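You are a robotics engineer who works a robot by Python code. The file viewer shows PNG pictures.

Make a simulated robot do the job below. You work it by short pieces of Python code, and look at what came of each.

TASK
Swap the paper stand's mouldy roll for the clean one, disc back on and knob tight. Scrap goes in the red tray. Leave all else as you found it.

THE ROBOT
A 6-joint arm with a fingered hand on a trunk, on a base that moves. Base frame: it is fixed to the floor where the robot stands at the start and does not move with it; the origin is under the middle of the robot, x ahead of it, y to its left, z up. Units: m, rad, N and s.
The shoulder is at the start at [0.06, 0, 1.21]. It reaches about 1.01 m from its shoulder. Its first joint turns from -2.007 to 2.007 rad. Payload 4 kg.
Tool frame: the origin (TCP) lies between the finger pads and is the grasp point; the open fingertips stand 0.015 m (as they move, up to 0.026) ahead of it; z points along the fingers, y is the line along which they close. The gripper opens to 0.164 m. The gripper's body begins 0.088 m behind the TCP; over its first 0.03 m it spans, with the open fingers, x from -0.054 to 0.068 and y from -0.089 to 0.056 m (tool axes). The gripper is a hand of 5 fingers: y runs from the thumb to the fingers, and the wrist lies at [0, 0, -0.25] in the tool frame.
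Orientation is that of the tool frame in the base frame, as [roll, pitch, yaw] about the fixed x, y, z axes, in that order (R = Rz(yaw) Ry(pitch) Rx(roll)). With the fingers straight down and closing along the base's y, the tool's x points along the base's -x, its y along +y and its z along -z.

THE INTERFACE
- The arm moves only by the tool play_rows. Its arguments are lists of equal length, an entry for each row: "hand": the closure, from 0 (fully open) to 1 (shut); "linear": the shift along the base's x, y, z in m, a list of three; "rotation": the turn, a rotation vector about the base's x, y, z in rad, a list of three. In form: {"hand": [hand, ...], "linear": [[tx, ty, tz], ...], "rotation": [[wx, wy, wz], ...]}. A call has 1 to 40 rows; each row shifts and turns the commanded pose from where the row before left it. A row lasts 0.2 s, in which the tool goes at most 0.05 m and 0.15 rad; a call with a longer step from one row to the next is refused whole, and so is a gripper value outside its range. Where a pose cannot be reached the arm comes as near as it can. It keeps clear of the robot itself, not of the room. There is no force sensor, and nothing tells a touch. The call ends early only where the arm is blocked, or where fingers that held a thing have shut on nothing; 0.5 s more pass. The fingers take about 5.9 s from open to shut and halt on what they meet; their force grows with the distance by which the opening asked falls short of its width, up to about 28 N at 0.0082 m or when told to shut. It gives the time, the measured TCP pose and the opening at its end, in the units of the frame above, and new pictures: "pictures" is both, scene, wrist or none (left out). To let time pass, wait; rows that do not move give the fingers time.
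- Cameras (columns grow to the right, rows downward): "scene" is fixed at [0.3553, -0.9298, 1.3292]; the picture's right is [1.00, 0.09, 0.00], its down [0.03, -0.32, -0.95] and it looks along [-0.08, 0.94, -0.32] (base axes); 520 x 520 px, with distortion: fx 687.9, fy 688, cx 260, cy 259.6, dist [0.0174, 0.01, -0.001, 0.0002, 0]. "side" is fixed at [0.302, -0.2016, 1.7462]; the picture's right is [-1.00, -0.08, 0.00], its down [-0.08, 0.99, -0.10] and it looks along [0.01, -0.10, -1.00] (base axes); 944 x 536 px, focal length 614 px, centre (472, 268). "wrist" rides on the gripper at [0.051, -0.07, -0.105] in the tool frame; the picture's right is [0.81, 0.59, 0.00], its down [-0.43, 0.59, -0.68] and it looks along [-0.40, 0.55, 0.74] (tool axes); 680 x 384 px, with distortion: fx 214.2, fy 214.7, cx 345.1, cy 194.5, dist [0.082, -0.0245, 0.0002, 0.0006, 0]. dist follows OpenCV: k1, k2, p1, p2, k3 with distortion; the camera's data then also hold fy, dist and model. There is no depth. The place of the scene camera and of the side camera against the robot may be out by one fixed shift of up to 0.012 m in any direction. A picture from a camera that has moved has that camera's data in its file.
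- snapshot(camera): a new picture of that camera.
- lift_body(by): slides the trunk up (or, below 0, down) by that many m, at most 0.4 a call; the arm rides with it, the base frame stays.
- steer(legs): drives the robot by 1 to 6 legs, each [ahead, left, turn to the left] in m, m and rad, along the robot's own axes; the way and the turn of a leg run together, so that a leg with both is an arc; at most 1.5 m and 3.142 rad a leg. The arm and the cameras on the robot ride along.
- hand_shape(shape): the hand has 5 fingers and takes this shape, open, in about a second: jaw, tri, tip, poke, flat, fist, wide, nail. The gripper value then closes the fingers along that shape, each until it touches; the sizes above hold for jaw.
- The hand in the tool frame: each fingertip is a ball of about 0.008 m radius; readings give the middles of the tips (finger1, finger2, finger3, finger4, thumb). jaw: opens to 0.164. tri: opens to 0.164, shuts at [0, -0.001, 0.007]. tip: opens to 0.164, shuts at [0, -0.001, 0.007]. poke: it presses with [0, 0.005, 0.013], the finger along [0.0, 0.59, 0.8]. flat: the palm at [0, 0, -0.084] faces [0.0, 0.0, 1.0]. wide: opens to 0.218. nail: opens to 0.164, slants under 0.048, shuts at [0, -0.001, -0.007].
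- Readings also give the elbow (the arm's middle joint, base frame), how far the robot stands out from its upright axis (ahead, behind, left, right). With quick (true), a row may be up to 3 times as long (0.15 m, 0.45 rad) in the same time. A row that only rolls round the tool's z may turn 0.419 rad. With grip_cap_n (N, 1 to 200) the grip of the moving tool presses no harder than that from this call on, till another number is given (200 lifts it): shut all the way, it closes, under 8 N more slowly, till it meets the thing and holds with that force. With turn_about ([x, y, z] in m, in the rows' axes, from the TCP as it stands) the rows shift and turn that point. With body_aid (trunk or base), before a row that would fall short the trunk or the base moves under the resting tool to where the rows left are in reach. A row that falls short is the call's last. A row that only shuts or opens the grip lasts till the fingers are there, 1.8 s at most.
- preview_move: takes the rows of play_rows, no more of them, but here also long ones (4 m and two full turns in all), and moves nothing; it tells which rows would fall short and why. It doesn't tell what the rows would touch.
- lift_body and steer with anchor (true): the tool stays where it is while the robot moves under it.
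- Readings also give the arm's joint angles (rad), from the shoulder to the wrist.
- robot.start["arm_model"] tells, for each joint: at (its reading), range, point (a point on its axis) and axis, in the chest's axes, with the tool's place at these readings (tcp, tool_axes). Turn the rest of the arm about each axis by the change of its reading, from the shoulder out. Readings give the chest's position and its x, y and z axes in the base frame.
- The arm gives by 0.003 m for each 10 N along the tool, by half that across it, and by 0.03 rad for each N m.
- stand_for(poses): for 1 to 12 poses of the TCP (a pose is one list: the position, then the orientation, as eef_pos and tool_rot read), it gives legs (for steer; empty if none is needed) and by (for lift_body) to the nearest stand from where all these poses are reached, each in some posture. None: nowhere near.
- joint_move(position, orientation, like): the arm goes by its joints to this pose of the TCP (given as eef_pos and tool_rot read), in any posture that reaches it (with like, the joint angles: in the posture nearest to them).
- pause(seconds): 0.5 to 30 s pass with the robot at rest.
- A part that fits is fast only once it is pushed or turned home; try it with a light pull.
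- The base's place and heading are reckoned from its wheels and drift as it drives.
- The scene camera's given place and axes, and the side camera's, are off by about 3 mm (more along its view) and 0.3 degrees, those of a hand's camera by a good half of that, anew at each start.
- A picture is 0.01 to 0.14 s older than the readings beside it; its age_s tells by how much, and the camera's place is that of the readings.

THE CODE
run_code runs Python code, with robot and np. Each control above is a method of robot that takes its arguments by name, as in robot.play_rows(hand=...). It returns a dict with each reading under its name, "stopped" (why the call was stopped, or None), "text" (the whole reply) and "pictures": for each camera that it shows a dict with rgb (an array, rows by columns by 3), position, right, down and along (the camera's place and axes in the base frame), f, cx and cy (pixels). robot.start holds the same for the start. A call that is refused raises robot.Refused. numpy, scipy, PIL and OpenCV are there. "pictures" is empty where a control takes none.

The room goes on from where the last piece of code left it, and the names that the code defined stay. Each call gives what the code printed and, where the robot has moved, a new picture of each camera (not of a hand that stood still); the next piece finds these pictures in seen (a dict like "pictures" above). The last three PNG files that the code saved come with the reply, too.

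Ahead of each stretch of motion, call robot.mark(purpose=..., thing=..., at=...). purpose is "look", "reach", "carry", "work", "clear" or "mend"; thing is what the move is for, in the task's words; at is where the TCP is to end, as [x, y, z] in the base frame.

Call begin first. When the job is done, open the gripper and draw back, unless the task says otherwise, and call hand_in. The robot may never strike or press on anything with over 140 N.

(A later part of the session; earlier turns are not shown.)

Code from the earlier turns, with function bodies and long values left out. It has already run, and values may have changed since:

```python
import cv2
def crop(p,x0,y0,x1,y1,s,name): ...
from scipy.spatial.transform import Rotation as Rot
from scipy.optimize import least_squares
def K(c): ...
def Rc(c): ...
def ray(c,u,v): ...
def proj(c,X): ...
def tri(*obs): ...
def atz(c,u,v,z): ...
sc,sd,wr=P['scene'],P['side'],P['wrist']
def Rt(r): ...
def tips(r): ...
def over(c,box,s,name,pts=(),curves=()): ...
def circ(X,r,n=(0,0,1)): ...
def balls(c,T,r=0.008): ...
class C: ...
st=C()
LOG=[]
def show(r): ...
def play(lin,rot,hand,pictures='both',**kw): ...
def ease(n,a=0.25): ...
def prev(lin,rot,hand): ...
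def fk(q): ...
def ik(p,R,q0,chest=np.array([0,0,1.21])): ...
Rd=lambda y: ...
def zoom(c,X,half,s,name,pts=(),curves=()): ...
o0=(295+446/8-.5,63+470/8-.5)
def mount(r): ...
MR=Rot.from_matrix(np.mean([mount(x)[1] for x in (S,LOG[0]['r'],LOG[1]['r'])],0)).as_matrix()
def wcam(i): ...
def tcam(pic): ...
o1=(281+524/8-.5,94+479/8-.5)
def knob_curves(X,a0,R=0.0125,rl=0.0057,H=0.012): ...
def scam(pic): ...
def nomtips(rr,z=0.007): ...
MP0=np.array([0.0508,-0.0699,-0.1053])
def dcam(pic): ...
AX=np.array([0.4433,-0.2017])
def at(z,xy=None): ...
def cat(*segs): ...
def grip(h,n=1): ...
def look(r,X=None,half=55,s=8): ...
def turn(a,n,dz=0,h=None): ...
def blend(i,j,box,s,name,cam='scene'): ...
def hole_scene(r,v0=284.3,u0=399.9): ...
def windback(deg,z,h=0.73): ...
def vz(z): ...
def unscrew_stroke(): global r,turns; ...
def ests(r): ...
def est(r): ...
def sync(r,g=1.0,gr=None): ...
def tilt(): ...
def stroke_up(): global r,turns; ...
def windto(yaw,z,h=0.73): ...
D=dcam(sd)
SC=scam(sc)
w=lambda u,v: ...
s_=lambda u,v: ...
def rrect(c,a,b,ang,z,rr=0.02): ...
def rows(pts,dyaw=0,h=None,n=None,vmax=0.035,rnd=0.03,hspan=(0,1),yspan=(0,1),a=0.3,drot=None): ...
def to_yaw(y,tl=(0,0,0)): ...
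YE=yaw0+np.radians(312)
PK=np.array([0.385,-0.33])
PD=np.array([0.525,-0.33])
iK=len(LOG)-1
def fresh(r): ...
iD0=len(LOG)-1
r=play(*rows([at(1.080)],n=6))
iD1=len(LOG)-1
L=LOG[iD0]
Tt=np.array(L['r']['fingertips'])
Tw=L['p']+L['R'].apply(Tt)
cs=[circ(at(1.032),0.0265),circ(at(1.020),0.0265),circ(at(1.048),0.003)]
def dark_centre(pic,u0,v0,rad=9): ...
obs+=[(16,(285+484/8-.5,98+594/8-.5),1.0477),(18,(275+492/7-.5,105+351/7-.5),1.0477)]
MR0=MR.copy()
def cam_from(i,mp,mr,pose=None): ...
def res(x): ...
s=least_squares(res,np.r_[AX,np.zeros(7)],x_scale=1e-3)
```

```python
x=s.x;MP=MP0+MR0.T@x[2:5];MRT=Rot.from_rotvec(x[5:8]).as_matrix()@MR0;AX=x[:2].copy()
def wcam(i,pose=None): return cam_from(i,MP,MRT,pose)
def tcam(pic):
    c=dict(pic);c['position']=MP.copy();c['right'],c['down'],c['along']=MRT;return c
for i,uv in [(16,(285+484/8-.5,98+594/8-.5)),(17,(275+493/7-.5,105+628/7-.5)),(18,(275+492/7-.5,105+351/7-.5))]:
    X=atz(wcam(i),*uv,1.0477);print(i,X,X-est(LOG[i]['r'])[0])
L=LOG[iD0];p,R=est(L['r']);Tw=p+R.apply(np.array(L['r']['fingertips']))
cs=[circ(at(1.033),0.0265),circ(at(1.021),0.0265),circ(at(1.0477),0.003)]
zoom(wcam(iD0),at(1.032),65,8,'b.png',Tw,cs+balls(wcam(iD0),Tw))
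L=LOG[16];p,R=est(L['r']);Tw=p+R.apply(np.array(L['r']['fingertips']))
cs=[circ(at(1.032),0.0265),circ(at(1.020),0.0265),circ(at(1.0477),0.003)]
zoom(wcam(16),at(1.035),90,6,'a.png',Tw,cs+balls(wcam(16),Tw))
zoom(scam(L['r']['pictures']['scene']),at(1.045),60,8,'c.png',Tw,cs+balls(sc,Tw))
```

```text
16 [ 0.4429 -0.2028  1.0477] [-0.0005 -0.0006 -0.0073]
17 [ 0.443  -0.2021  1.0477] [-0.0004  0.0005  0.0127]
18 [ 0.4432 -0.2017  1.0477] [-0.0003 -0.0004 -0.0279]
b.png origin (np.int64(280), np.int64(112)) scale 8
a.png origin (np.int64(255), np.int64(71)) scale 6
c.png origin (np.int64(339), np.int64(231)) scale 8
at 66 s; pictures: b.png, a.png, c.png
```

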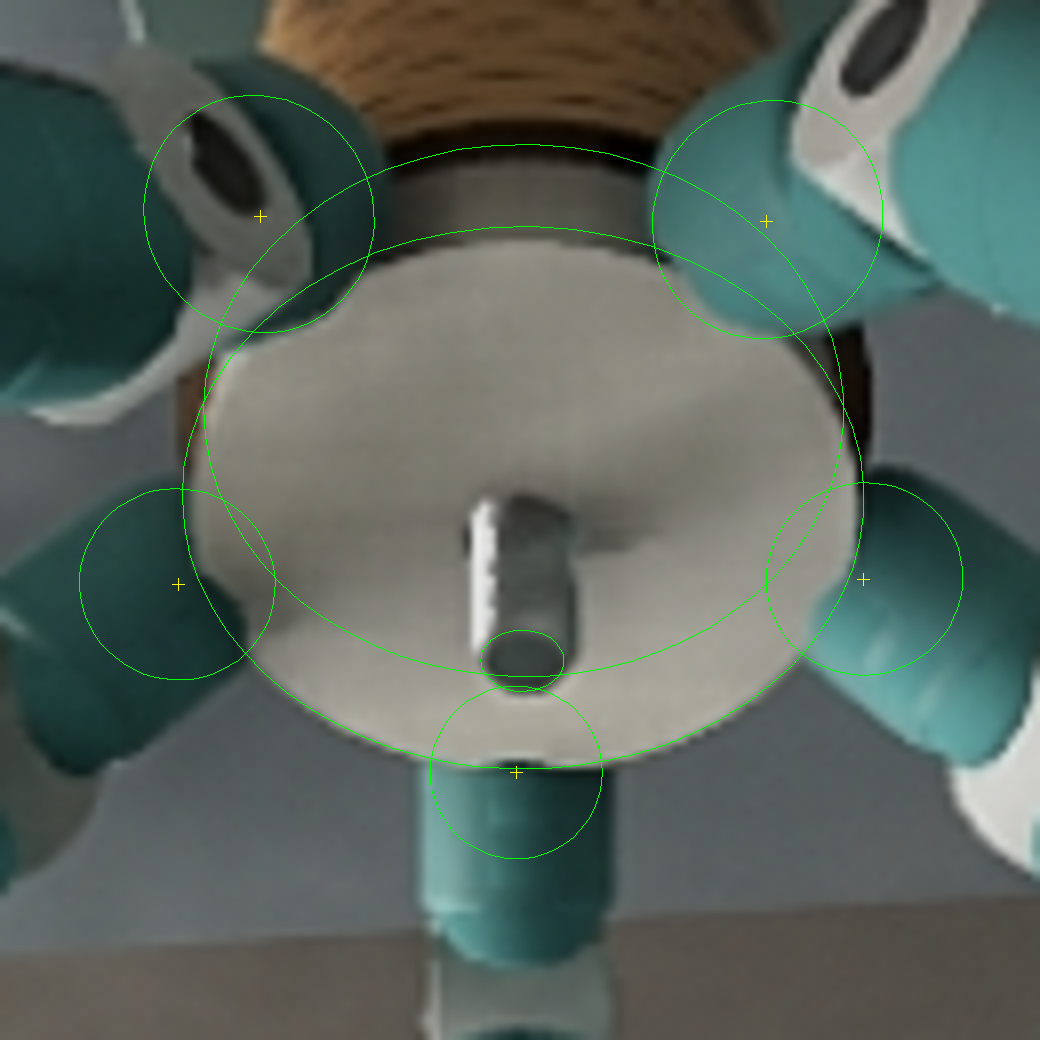

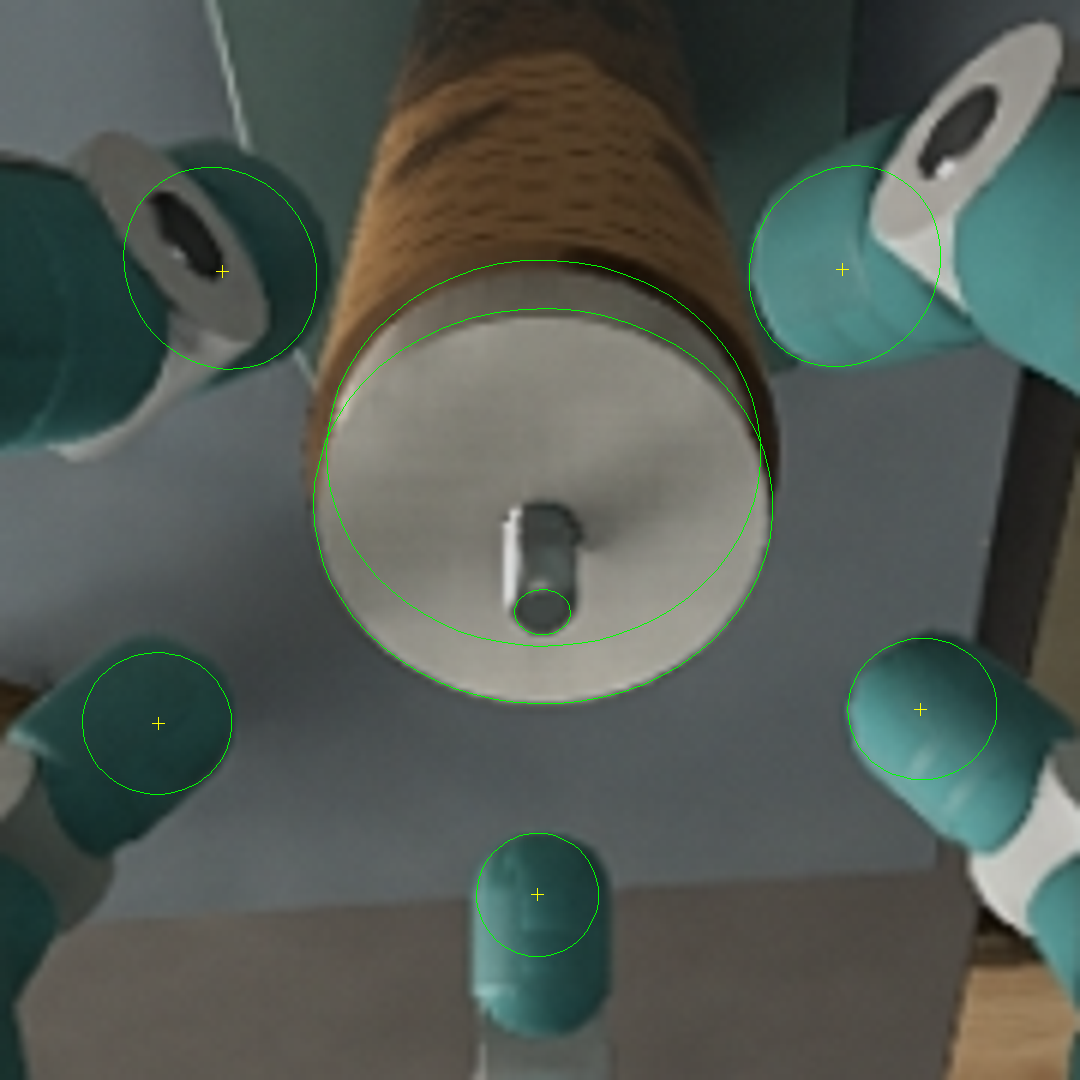

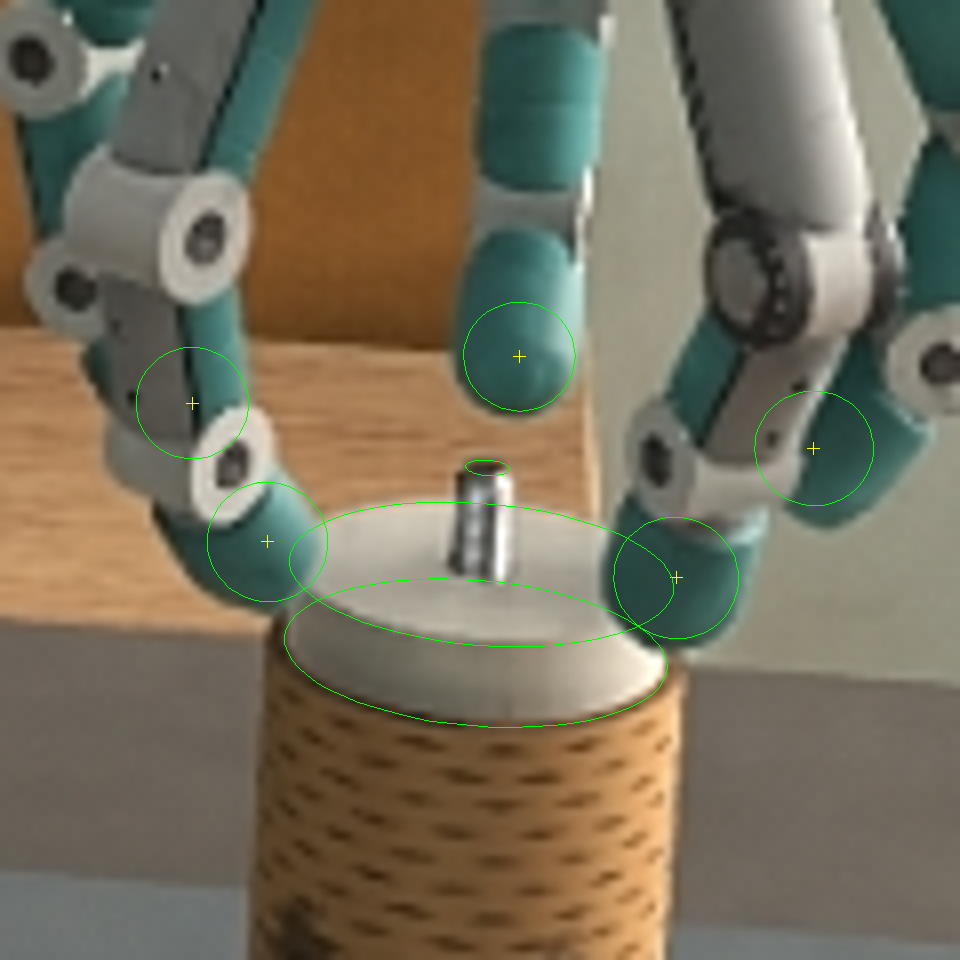

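```python
robot.mark(purpose='mend',thing='disc',at=at(1.0323))
YD=YE-np.radians(10)
r=play(*cat(rows([at(1.056)],h=0.57,n=8,drot=to_yaw(YD),a=0.1),rows([st.p+[0,0,1.0323-1.056]],n=4,a=0.2)[:2]+(np.full(4,0.58),),grip(0.58),grip(0.85,2)),grip_cap_n=20)
fresh(r);iD0=len(LOG)-1
look(r)
```

```text
# 19 t 70.7 stopped None pos [0.4416, -0.2014, 1.035] cmd [ 0.4431 -0.2021  1.0323] d(mm) [-1.5  0.7  2.7]
  rot [-3.139, 0.004, -2.7] err [-0.0006 -0.0047 -0.0017] w 0.0489 J [0.487, 0.229, 0.0, 2.131, 0.003, 0.778, -2.501] chest [0.0007, 0.0008, 1.2094]
  tip r [0.0309 0.0325 0.0329 0.0303 0.0298] ang [ -18.9   55.   125.9 -159.7  -89.6] z [0.0062 0.0057 0.0061 0.006  0.0055]
  settle px [ 0.01 -0.  ] age 0.024 est [ 0.443  -0.2022  1.0336]
a.png origin (np.int64(344), np.int64(236)) scale 8
at 71 s; pictures: scene, wrist, side, a.png, b.png
```

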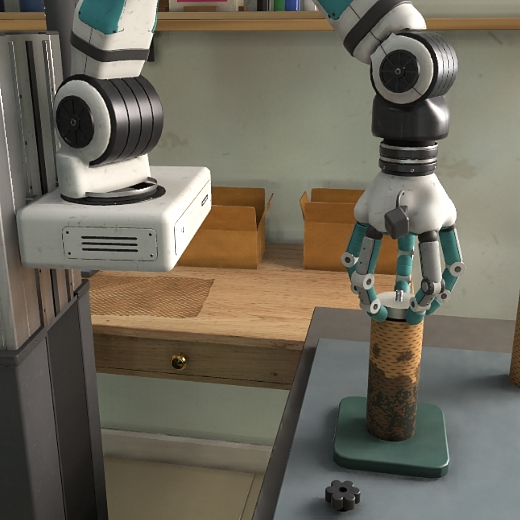

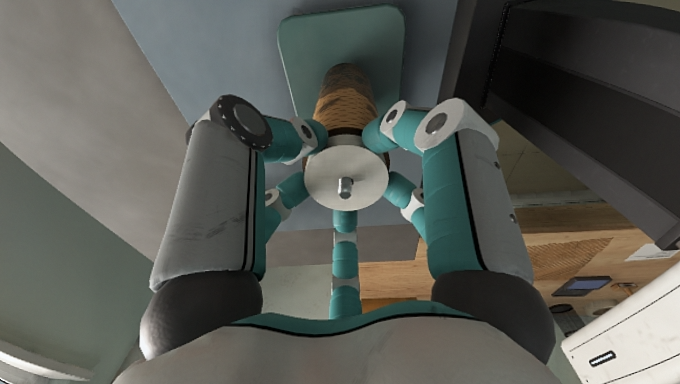

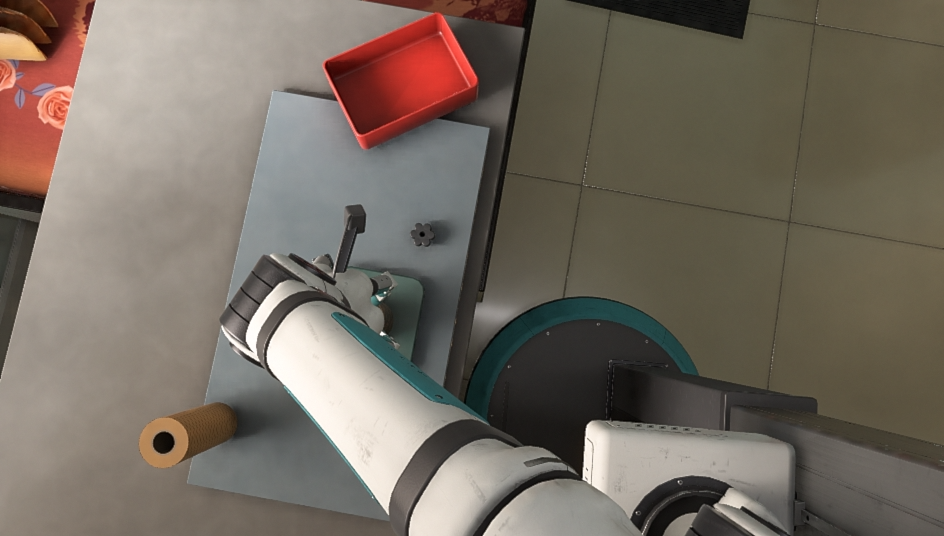

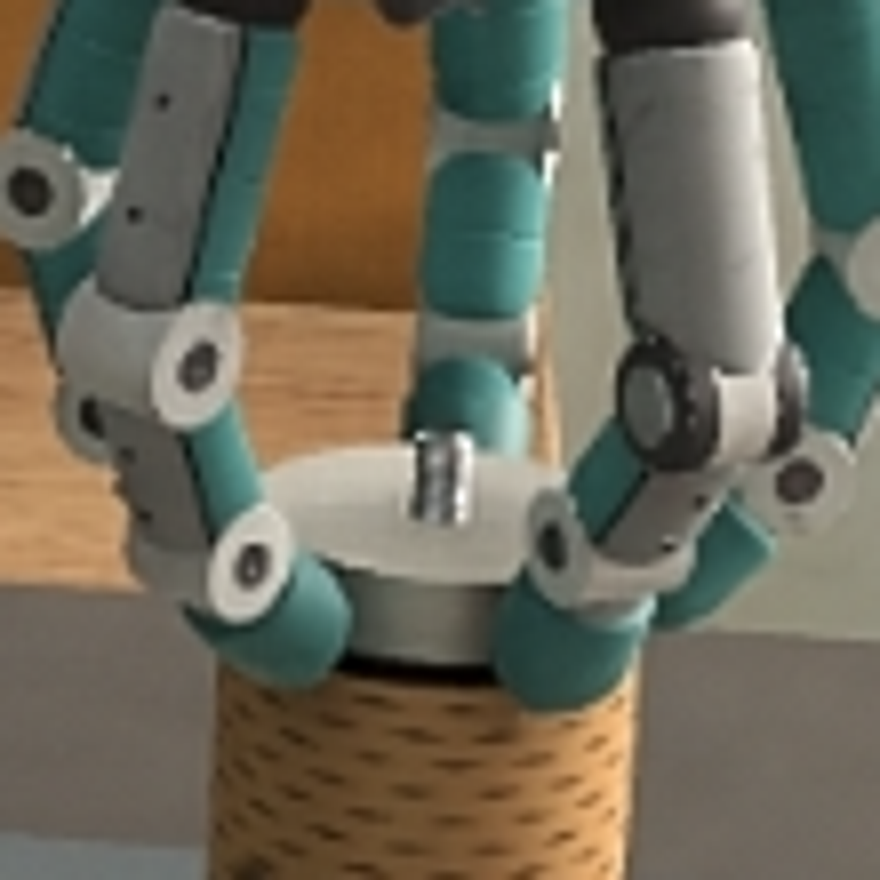

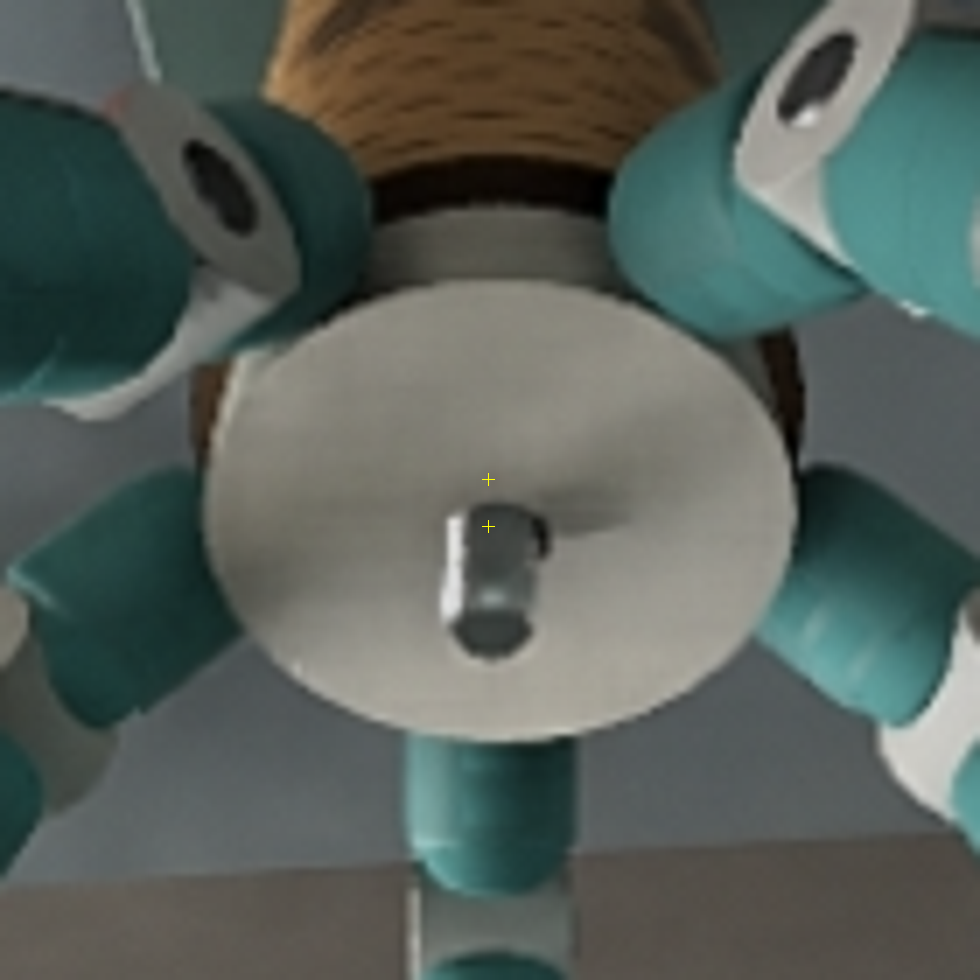

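```python
robot.mark(purpose='carry',thing='disc',at=at(0.868,PD))
r=play(*rows([at(1.046)],n=6,a=0.15));fresh(r)
look(r)
```

```text
# 20 t 72.4 stopped None pos [0.442, -0.202, 1.0461] cmd [ 0.4431 -0.2021  1.046 ] d(mm) [-1.1  0.1  0.1]
  rot [-3.139, 0.002, -2.7] err [-0.0015 -0.0029 -0.0017] w 0.0487 J [0.489, 0.206, 0.0, 2.122, 0.0, 0.81, -2.499] chest [0.001, 0.0005, 1.2094]
  tip r [0.0294 0.0306 0.0314 0.0307 0.0287] ang [ -18.4   54.4  127.  -163.7  -90. ] z [0.0056 0.0062 0.0058 0.0051 0.0054]
  settle px [-0.01  0.01] age 0.03 est [ 0.4429 -0.2026  1.046 ]
a.png origin (np.int64(344), np.int64(236)) scale 8
at 72 s; pictures: scene, wrist, side, a.png, b.png
```

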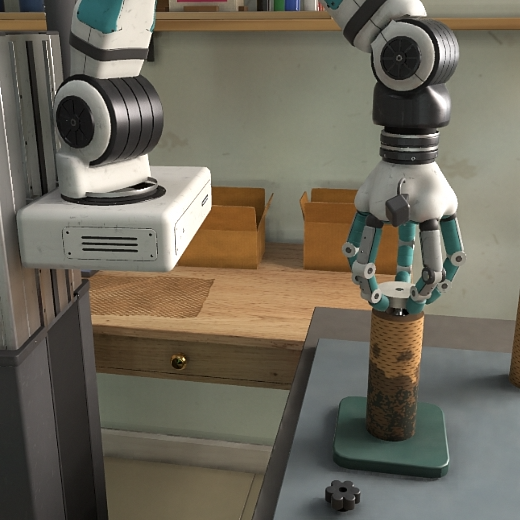

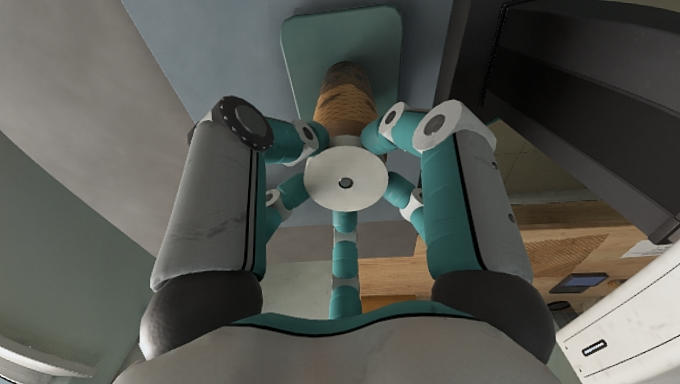

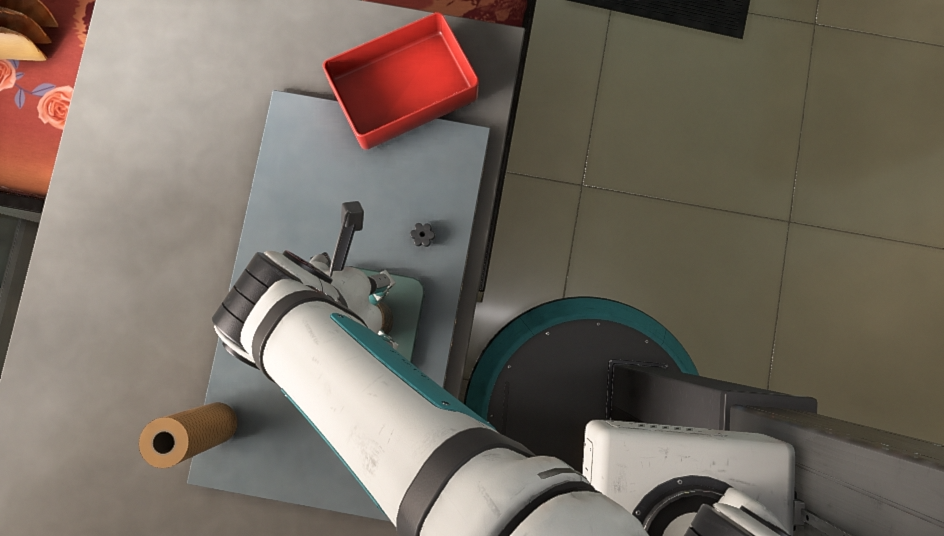

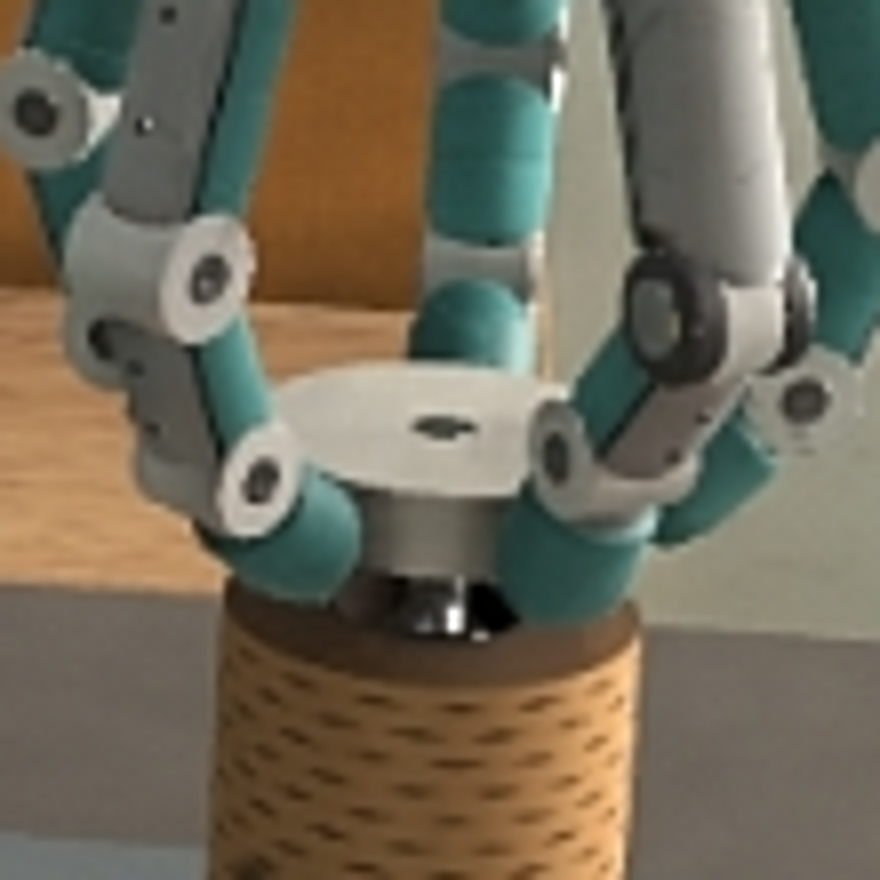

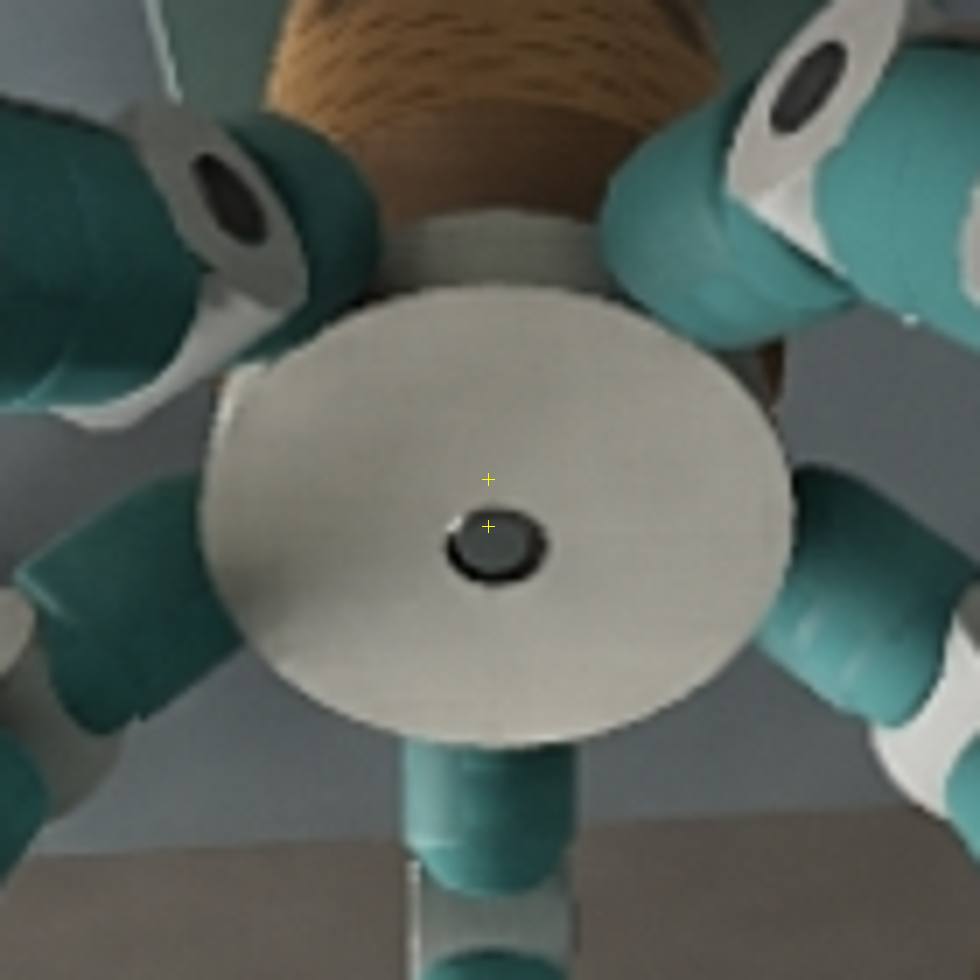

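```python
iDa=len(LOG)-1
r=play(*rows([at(1.068)],n=7,a=0.15));fresh(r);iD1=len(LOG)-1
look(r)
u,v,_=dark_centre(LOG[iK]['r']['pictures']['wrist'],347,177)
zoom(scam(r['pictures']['scene']),at(0.87,PK),30,14,'c.png',[at(0.8755,PK)])
for z in (0.875,0.876):print(atz(wcam(iK),u,v,z),atz(D,422.3,234,z),atz(SC,342.5,488.5,z))
```

```text
# 21 t 74.0 stopped None pos [0.4418, -0.2021, 1.0692] cmd [ 0.4431 -0.2021  1.068 ] d(mm) [-1.3  0.   1.2]
  rot [-3.139, 0.002, -2.7] err [-0.0015 -0.0029 -0.0017] w 0.0487 J [0.489, 0.164, 0.0, 2.11, 0.0, 0.864, -2.499] chest [0.0009, 0.0005, 1.2094]
  tip r [0.0294 0.0306 0.0314 0.0307 0.0287] ang [ -18.4   54.4  127.  -163.7  -90. ] z [0.0056 0.0062 0.0058 0.0051 0.0054]
  settle px [ 0.01 -0.  ] age 0.033 est [ 0.4423 -0.2025  1.068 ]
a.png origin (np.int64(344), np.int64(236)) scale 8
c.png origin (np.int64(314), np.int64(463)) scale 14
[ 0.3832 -0.3289  0.875 ] [ 0.3829 -0.3291  0.875 ] [ 0.3832 -0.3297  0.875 ]
[ 0.3828 -0.3295  0.876 ] [ 0.3828 -0.329   0.876 ] [ 0.3831 -0.331   0.876 ]
at 74 s; pictures: scene, wrist, side, a.png, b.png, c.png
```

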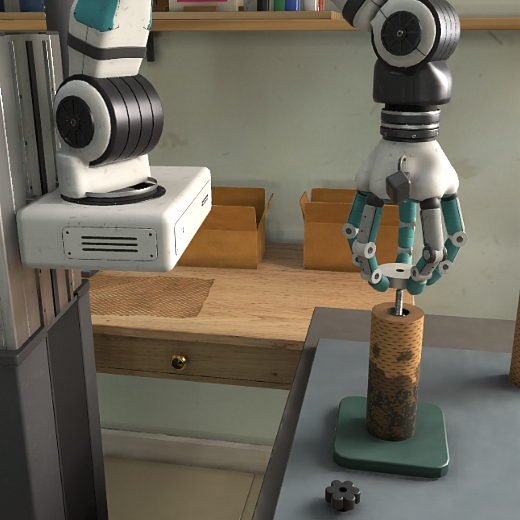

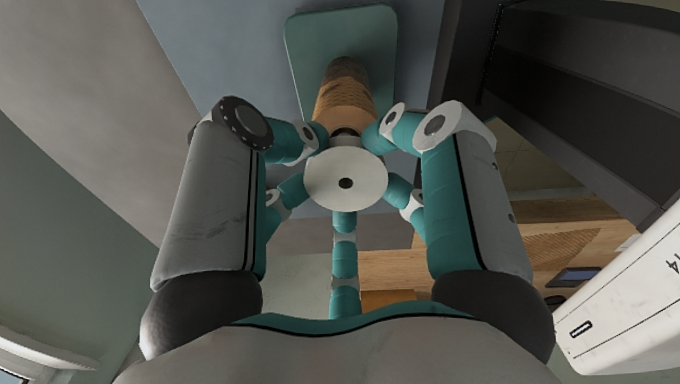

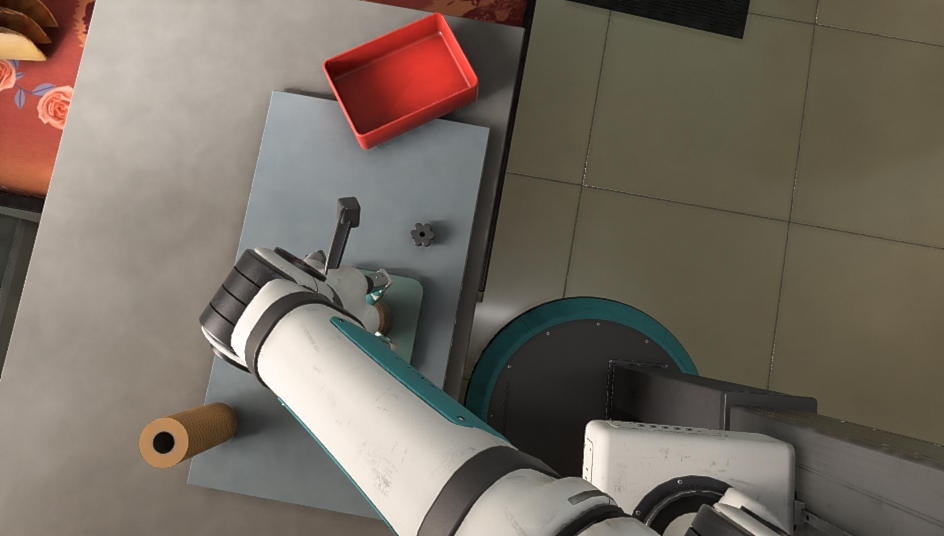

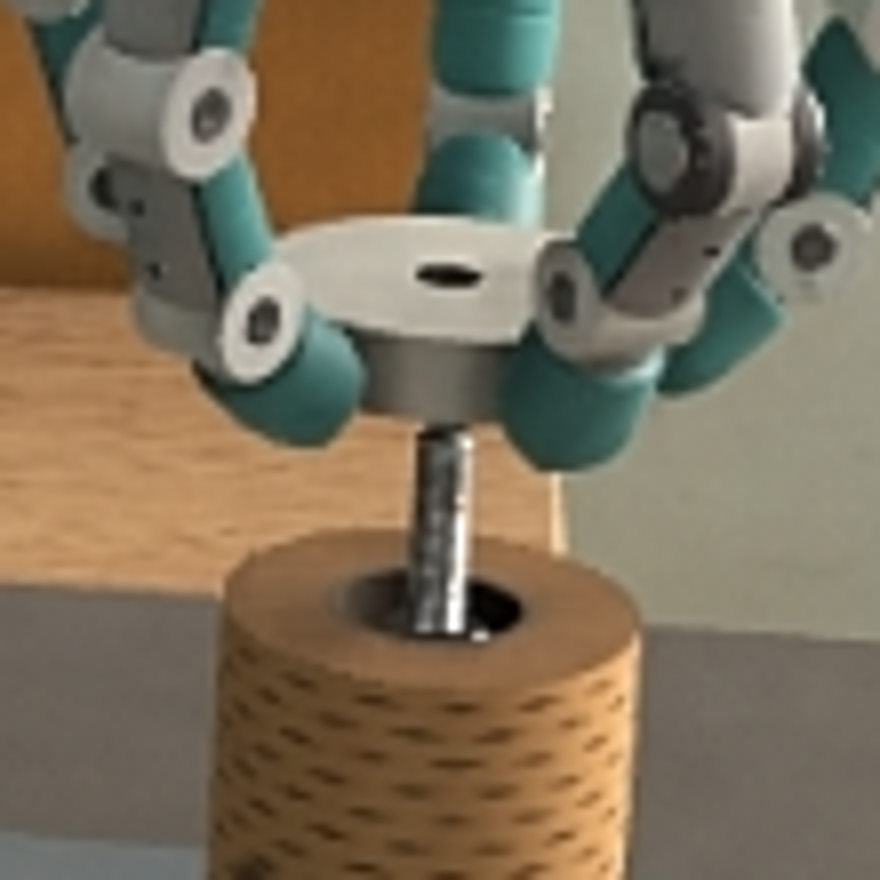

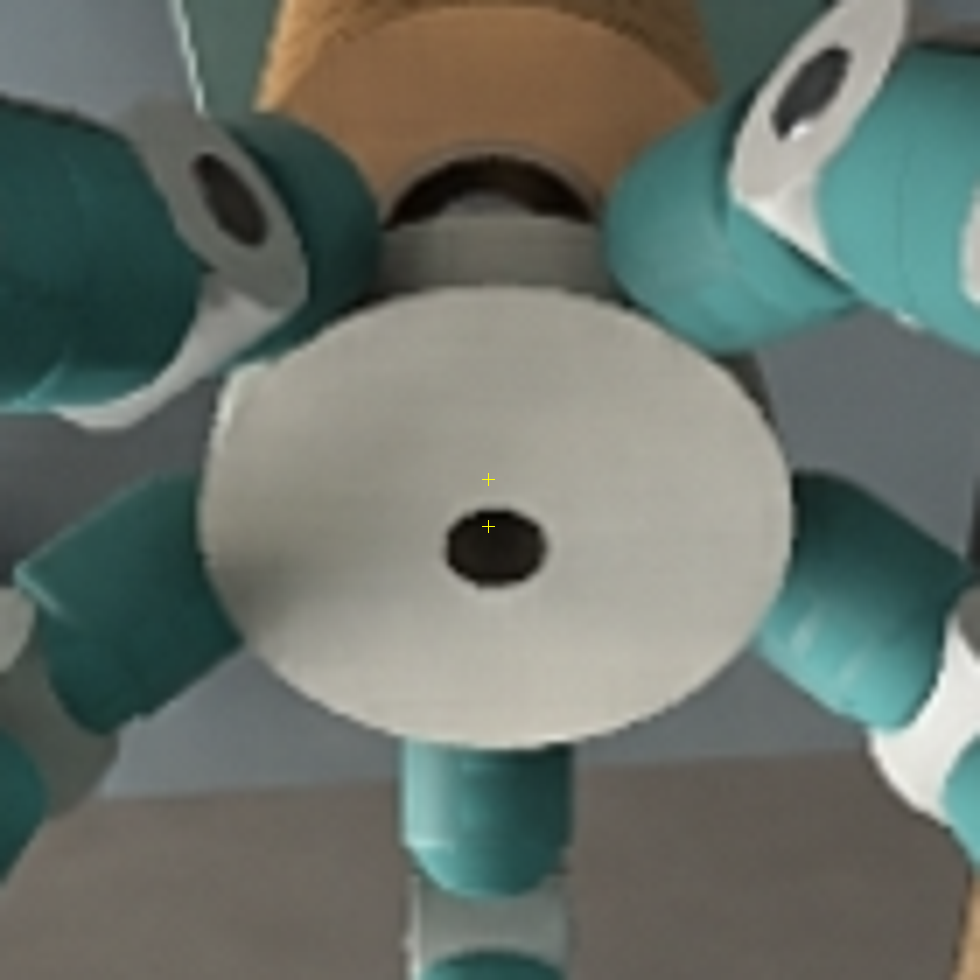

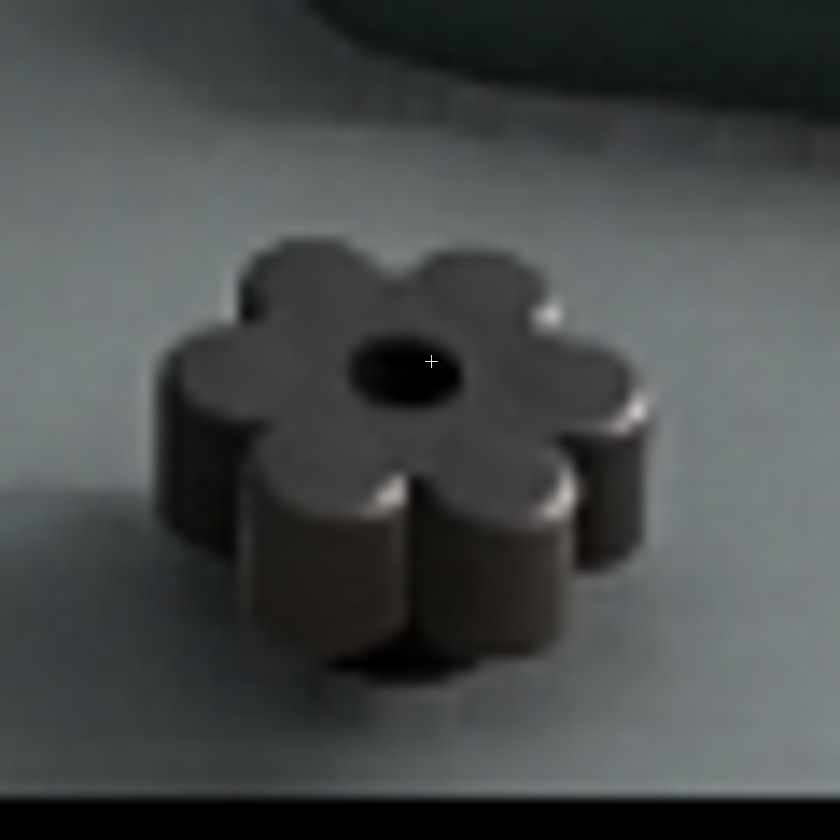

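```python
PK=np.array([0.3831,-0.3292]);PD=np.array([0.3836,-0.3297])
robot.mark(purpose='carry',thing='disc',at=at(0.8847,PD))
r=play(*rows([at(1.085),at(1.075,PD),at(0.8847,PD)],rnd=[0.015,0.06],n=19,a=0.35));fresh(r)
look(r,at(0.885,PK),half=45,s=10)
```

```text
# 22 t 78.1 stopped None pos [0.3829, -0.3295, 0.8851] cmd [ 0.3836 -0.3297  0.8847] d(mm) [-0.7  0.2  0.4]
  rot [-3.139, 0.002, -2.7] err [-0.0015 -0.0029 -0.0017] w 0.0487 J [0.798, 0.616, 0.0, 2.037, 0.003, 0.485, -2.812] chest [0.0004, -0.0007, 1.2095]
  tip r [0.0294 0.0306 0.0314 0.0307 0.0287] ang [ -18.4   54.4  127.  -163.7  -90. ] z [0.0056 0.0062 0.0058 0.0051 0.0054]
  settle px [-0.02 -0.04] age 0.015 est [ 0.3838 -0.33    0.8848]
a.png origin (np.int64(298), np.int64(435)) scale 10
at 78 s; pictures: scene, wrist, side, a.png, b.png
```

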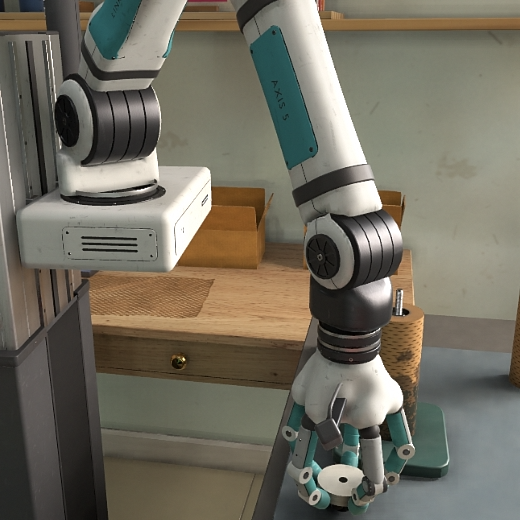

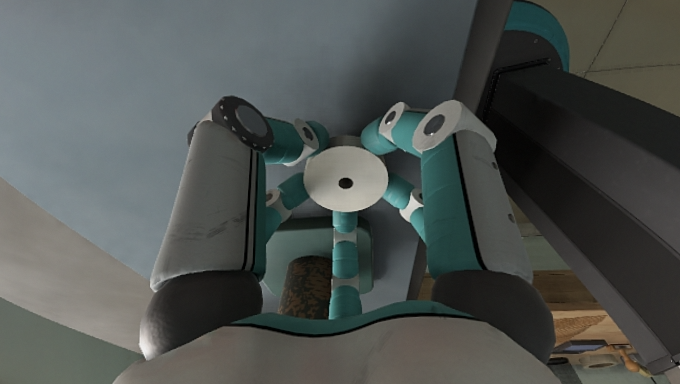

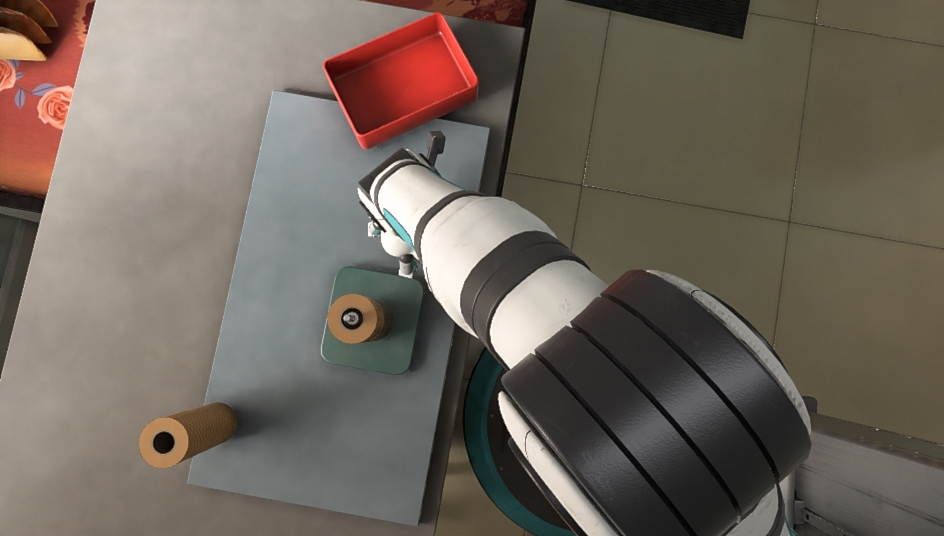

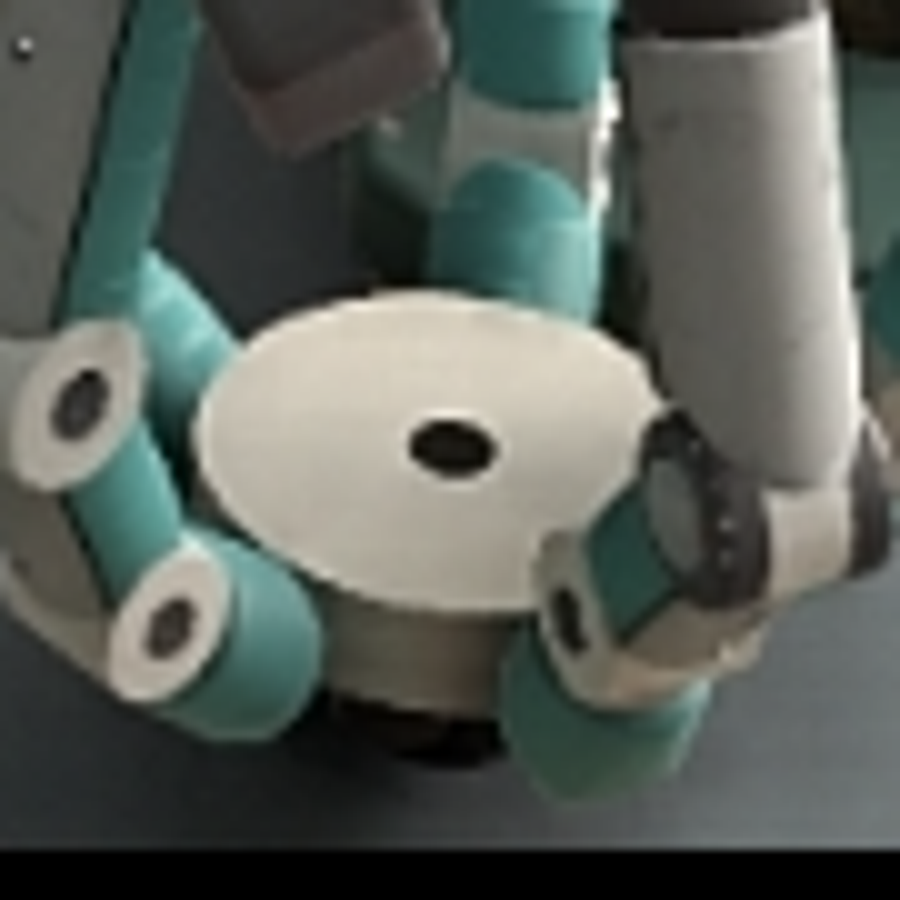

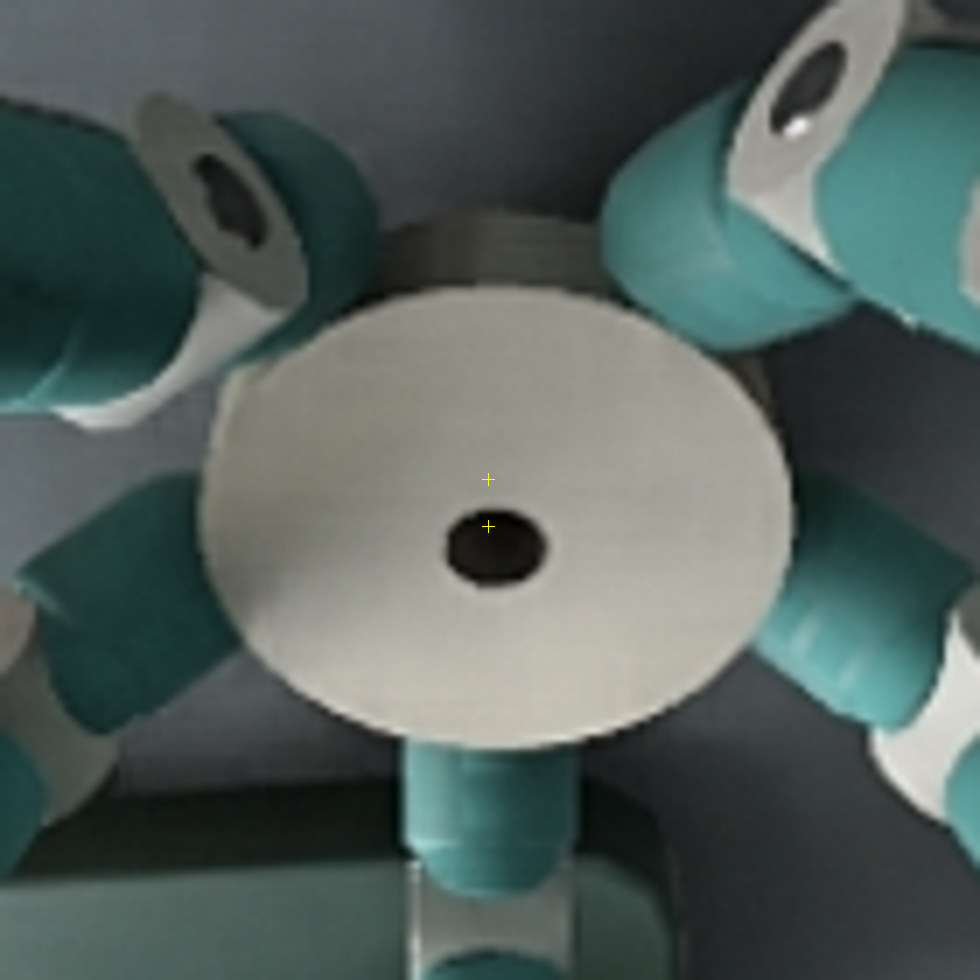

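```python
sideA=seen['side']
robot.mark(purpose='clear',thing='disc',at=at(0.8847,PD))
r=play(*grip(0.57));fresh(r);iD2=len(LOG)-1
look(r,at(0.885,PK),half=45,s=10)
cs=[circ(at(1.020),0.029),circ(at(1.020),0.0128),circ(at(1.0477),0.003)]
zoom(dcam(sideA),at(1.02),35,12,'c.png',[],cs)
```

```text
# 23 t 79.5 stopped None pos [0.3824, -0.3281, 0.8847] cmd [ 0.3836 -0.3297  0.8847] d(mm) [-1.2  1.6  0. ]
  rot [-3.139, 0.002, -2.7] err [-0.0015 -0.0029 -0.0017] w 0.0701 J [0.796, 0.616, 0.0, 2.04, 0.003, 0.483, -2.812] chest [0.0005, -0.0007, 1.2094]
  tip r [0.0431 0.0433 0.0426 0.0431 0.043 ] ang [ -18.3   54.6  124.6 -162.7  -90. ] z [0.0074 0.0069 0.0073 0.0068 0.0072]
  settle px [0.   0.02] age 0.021 est [ 0.3832 -0.3292  0.8847]
a.png origin (np.int64(298), np.int64(435)) scale 10
c.png origin (np.int64(317), np.int64(282)) scale 12
at 80 s; pictures: scene, wrist, side, a.png, b.png, c.png
```

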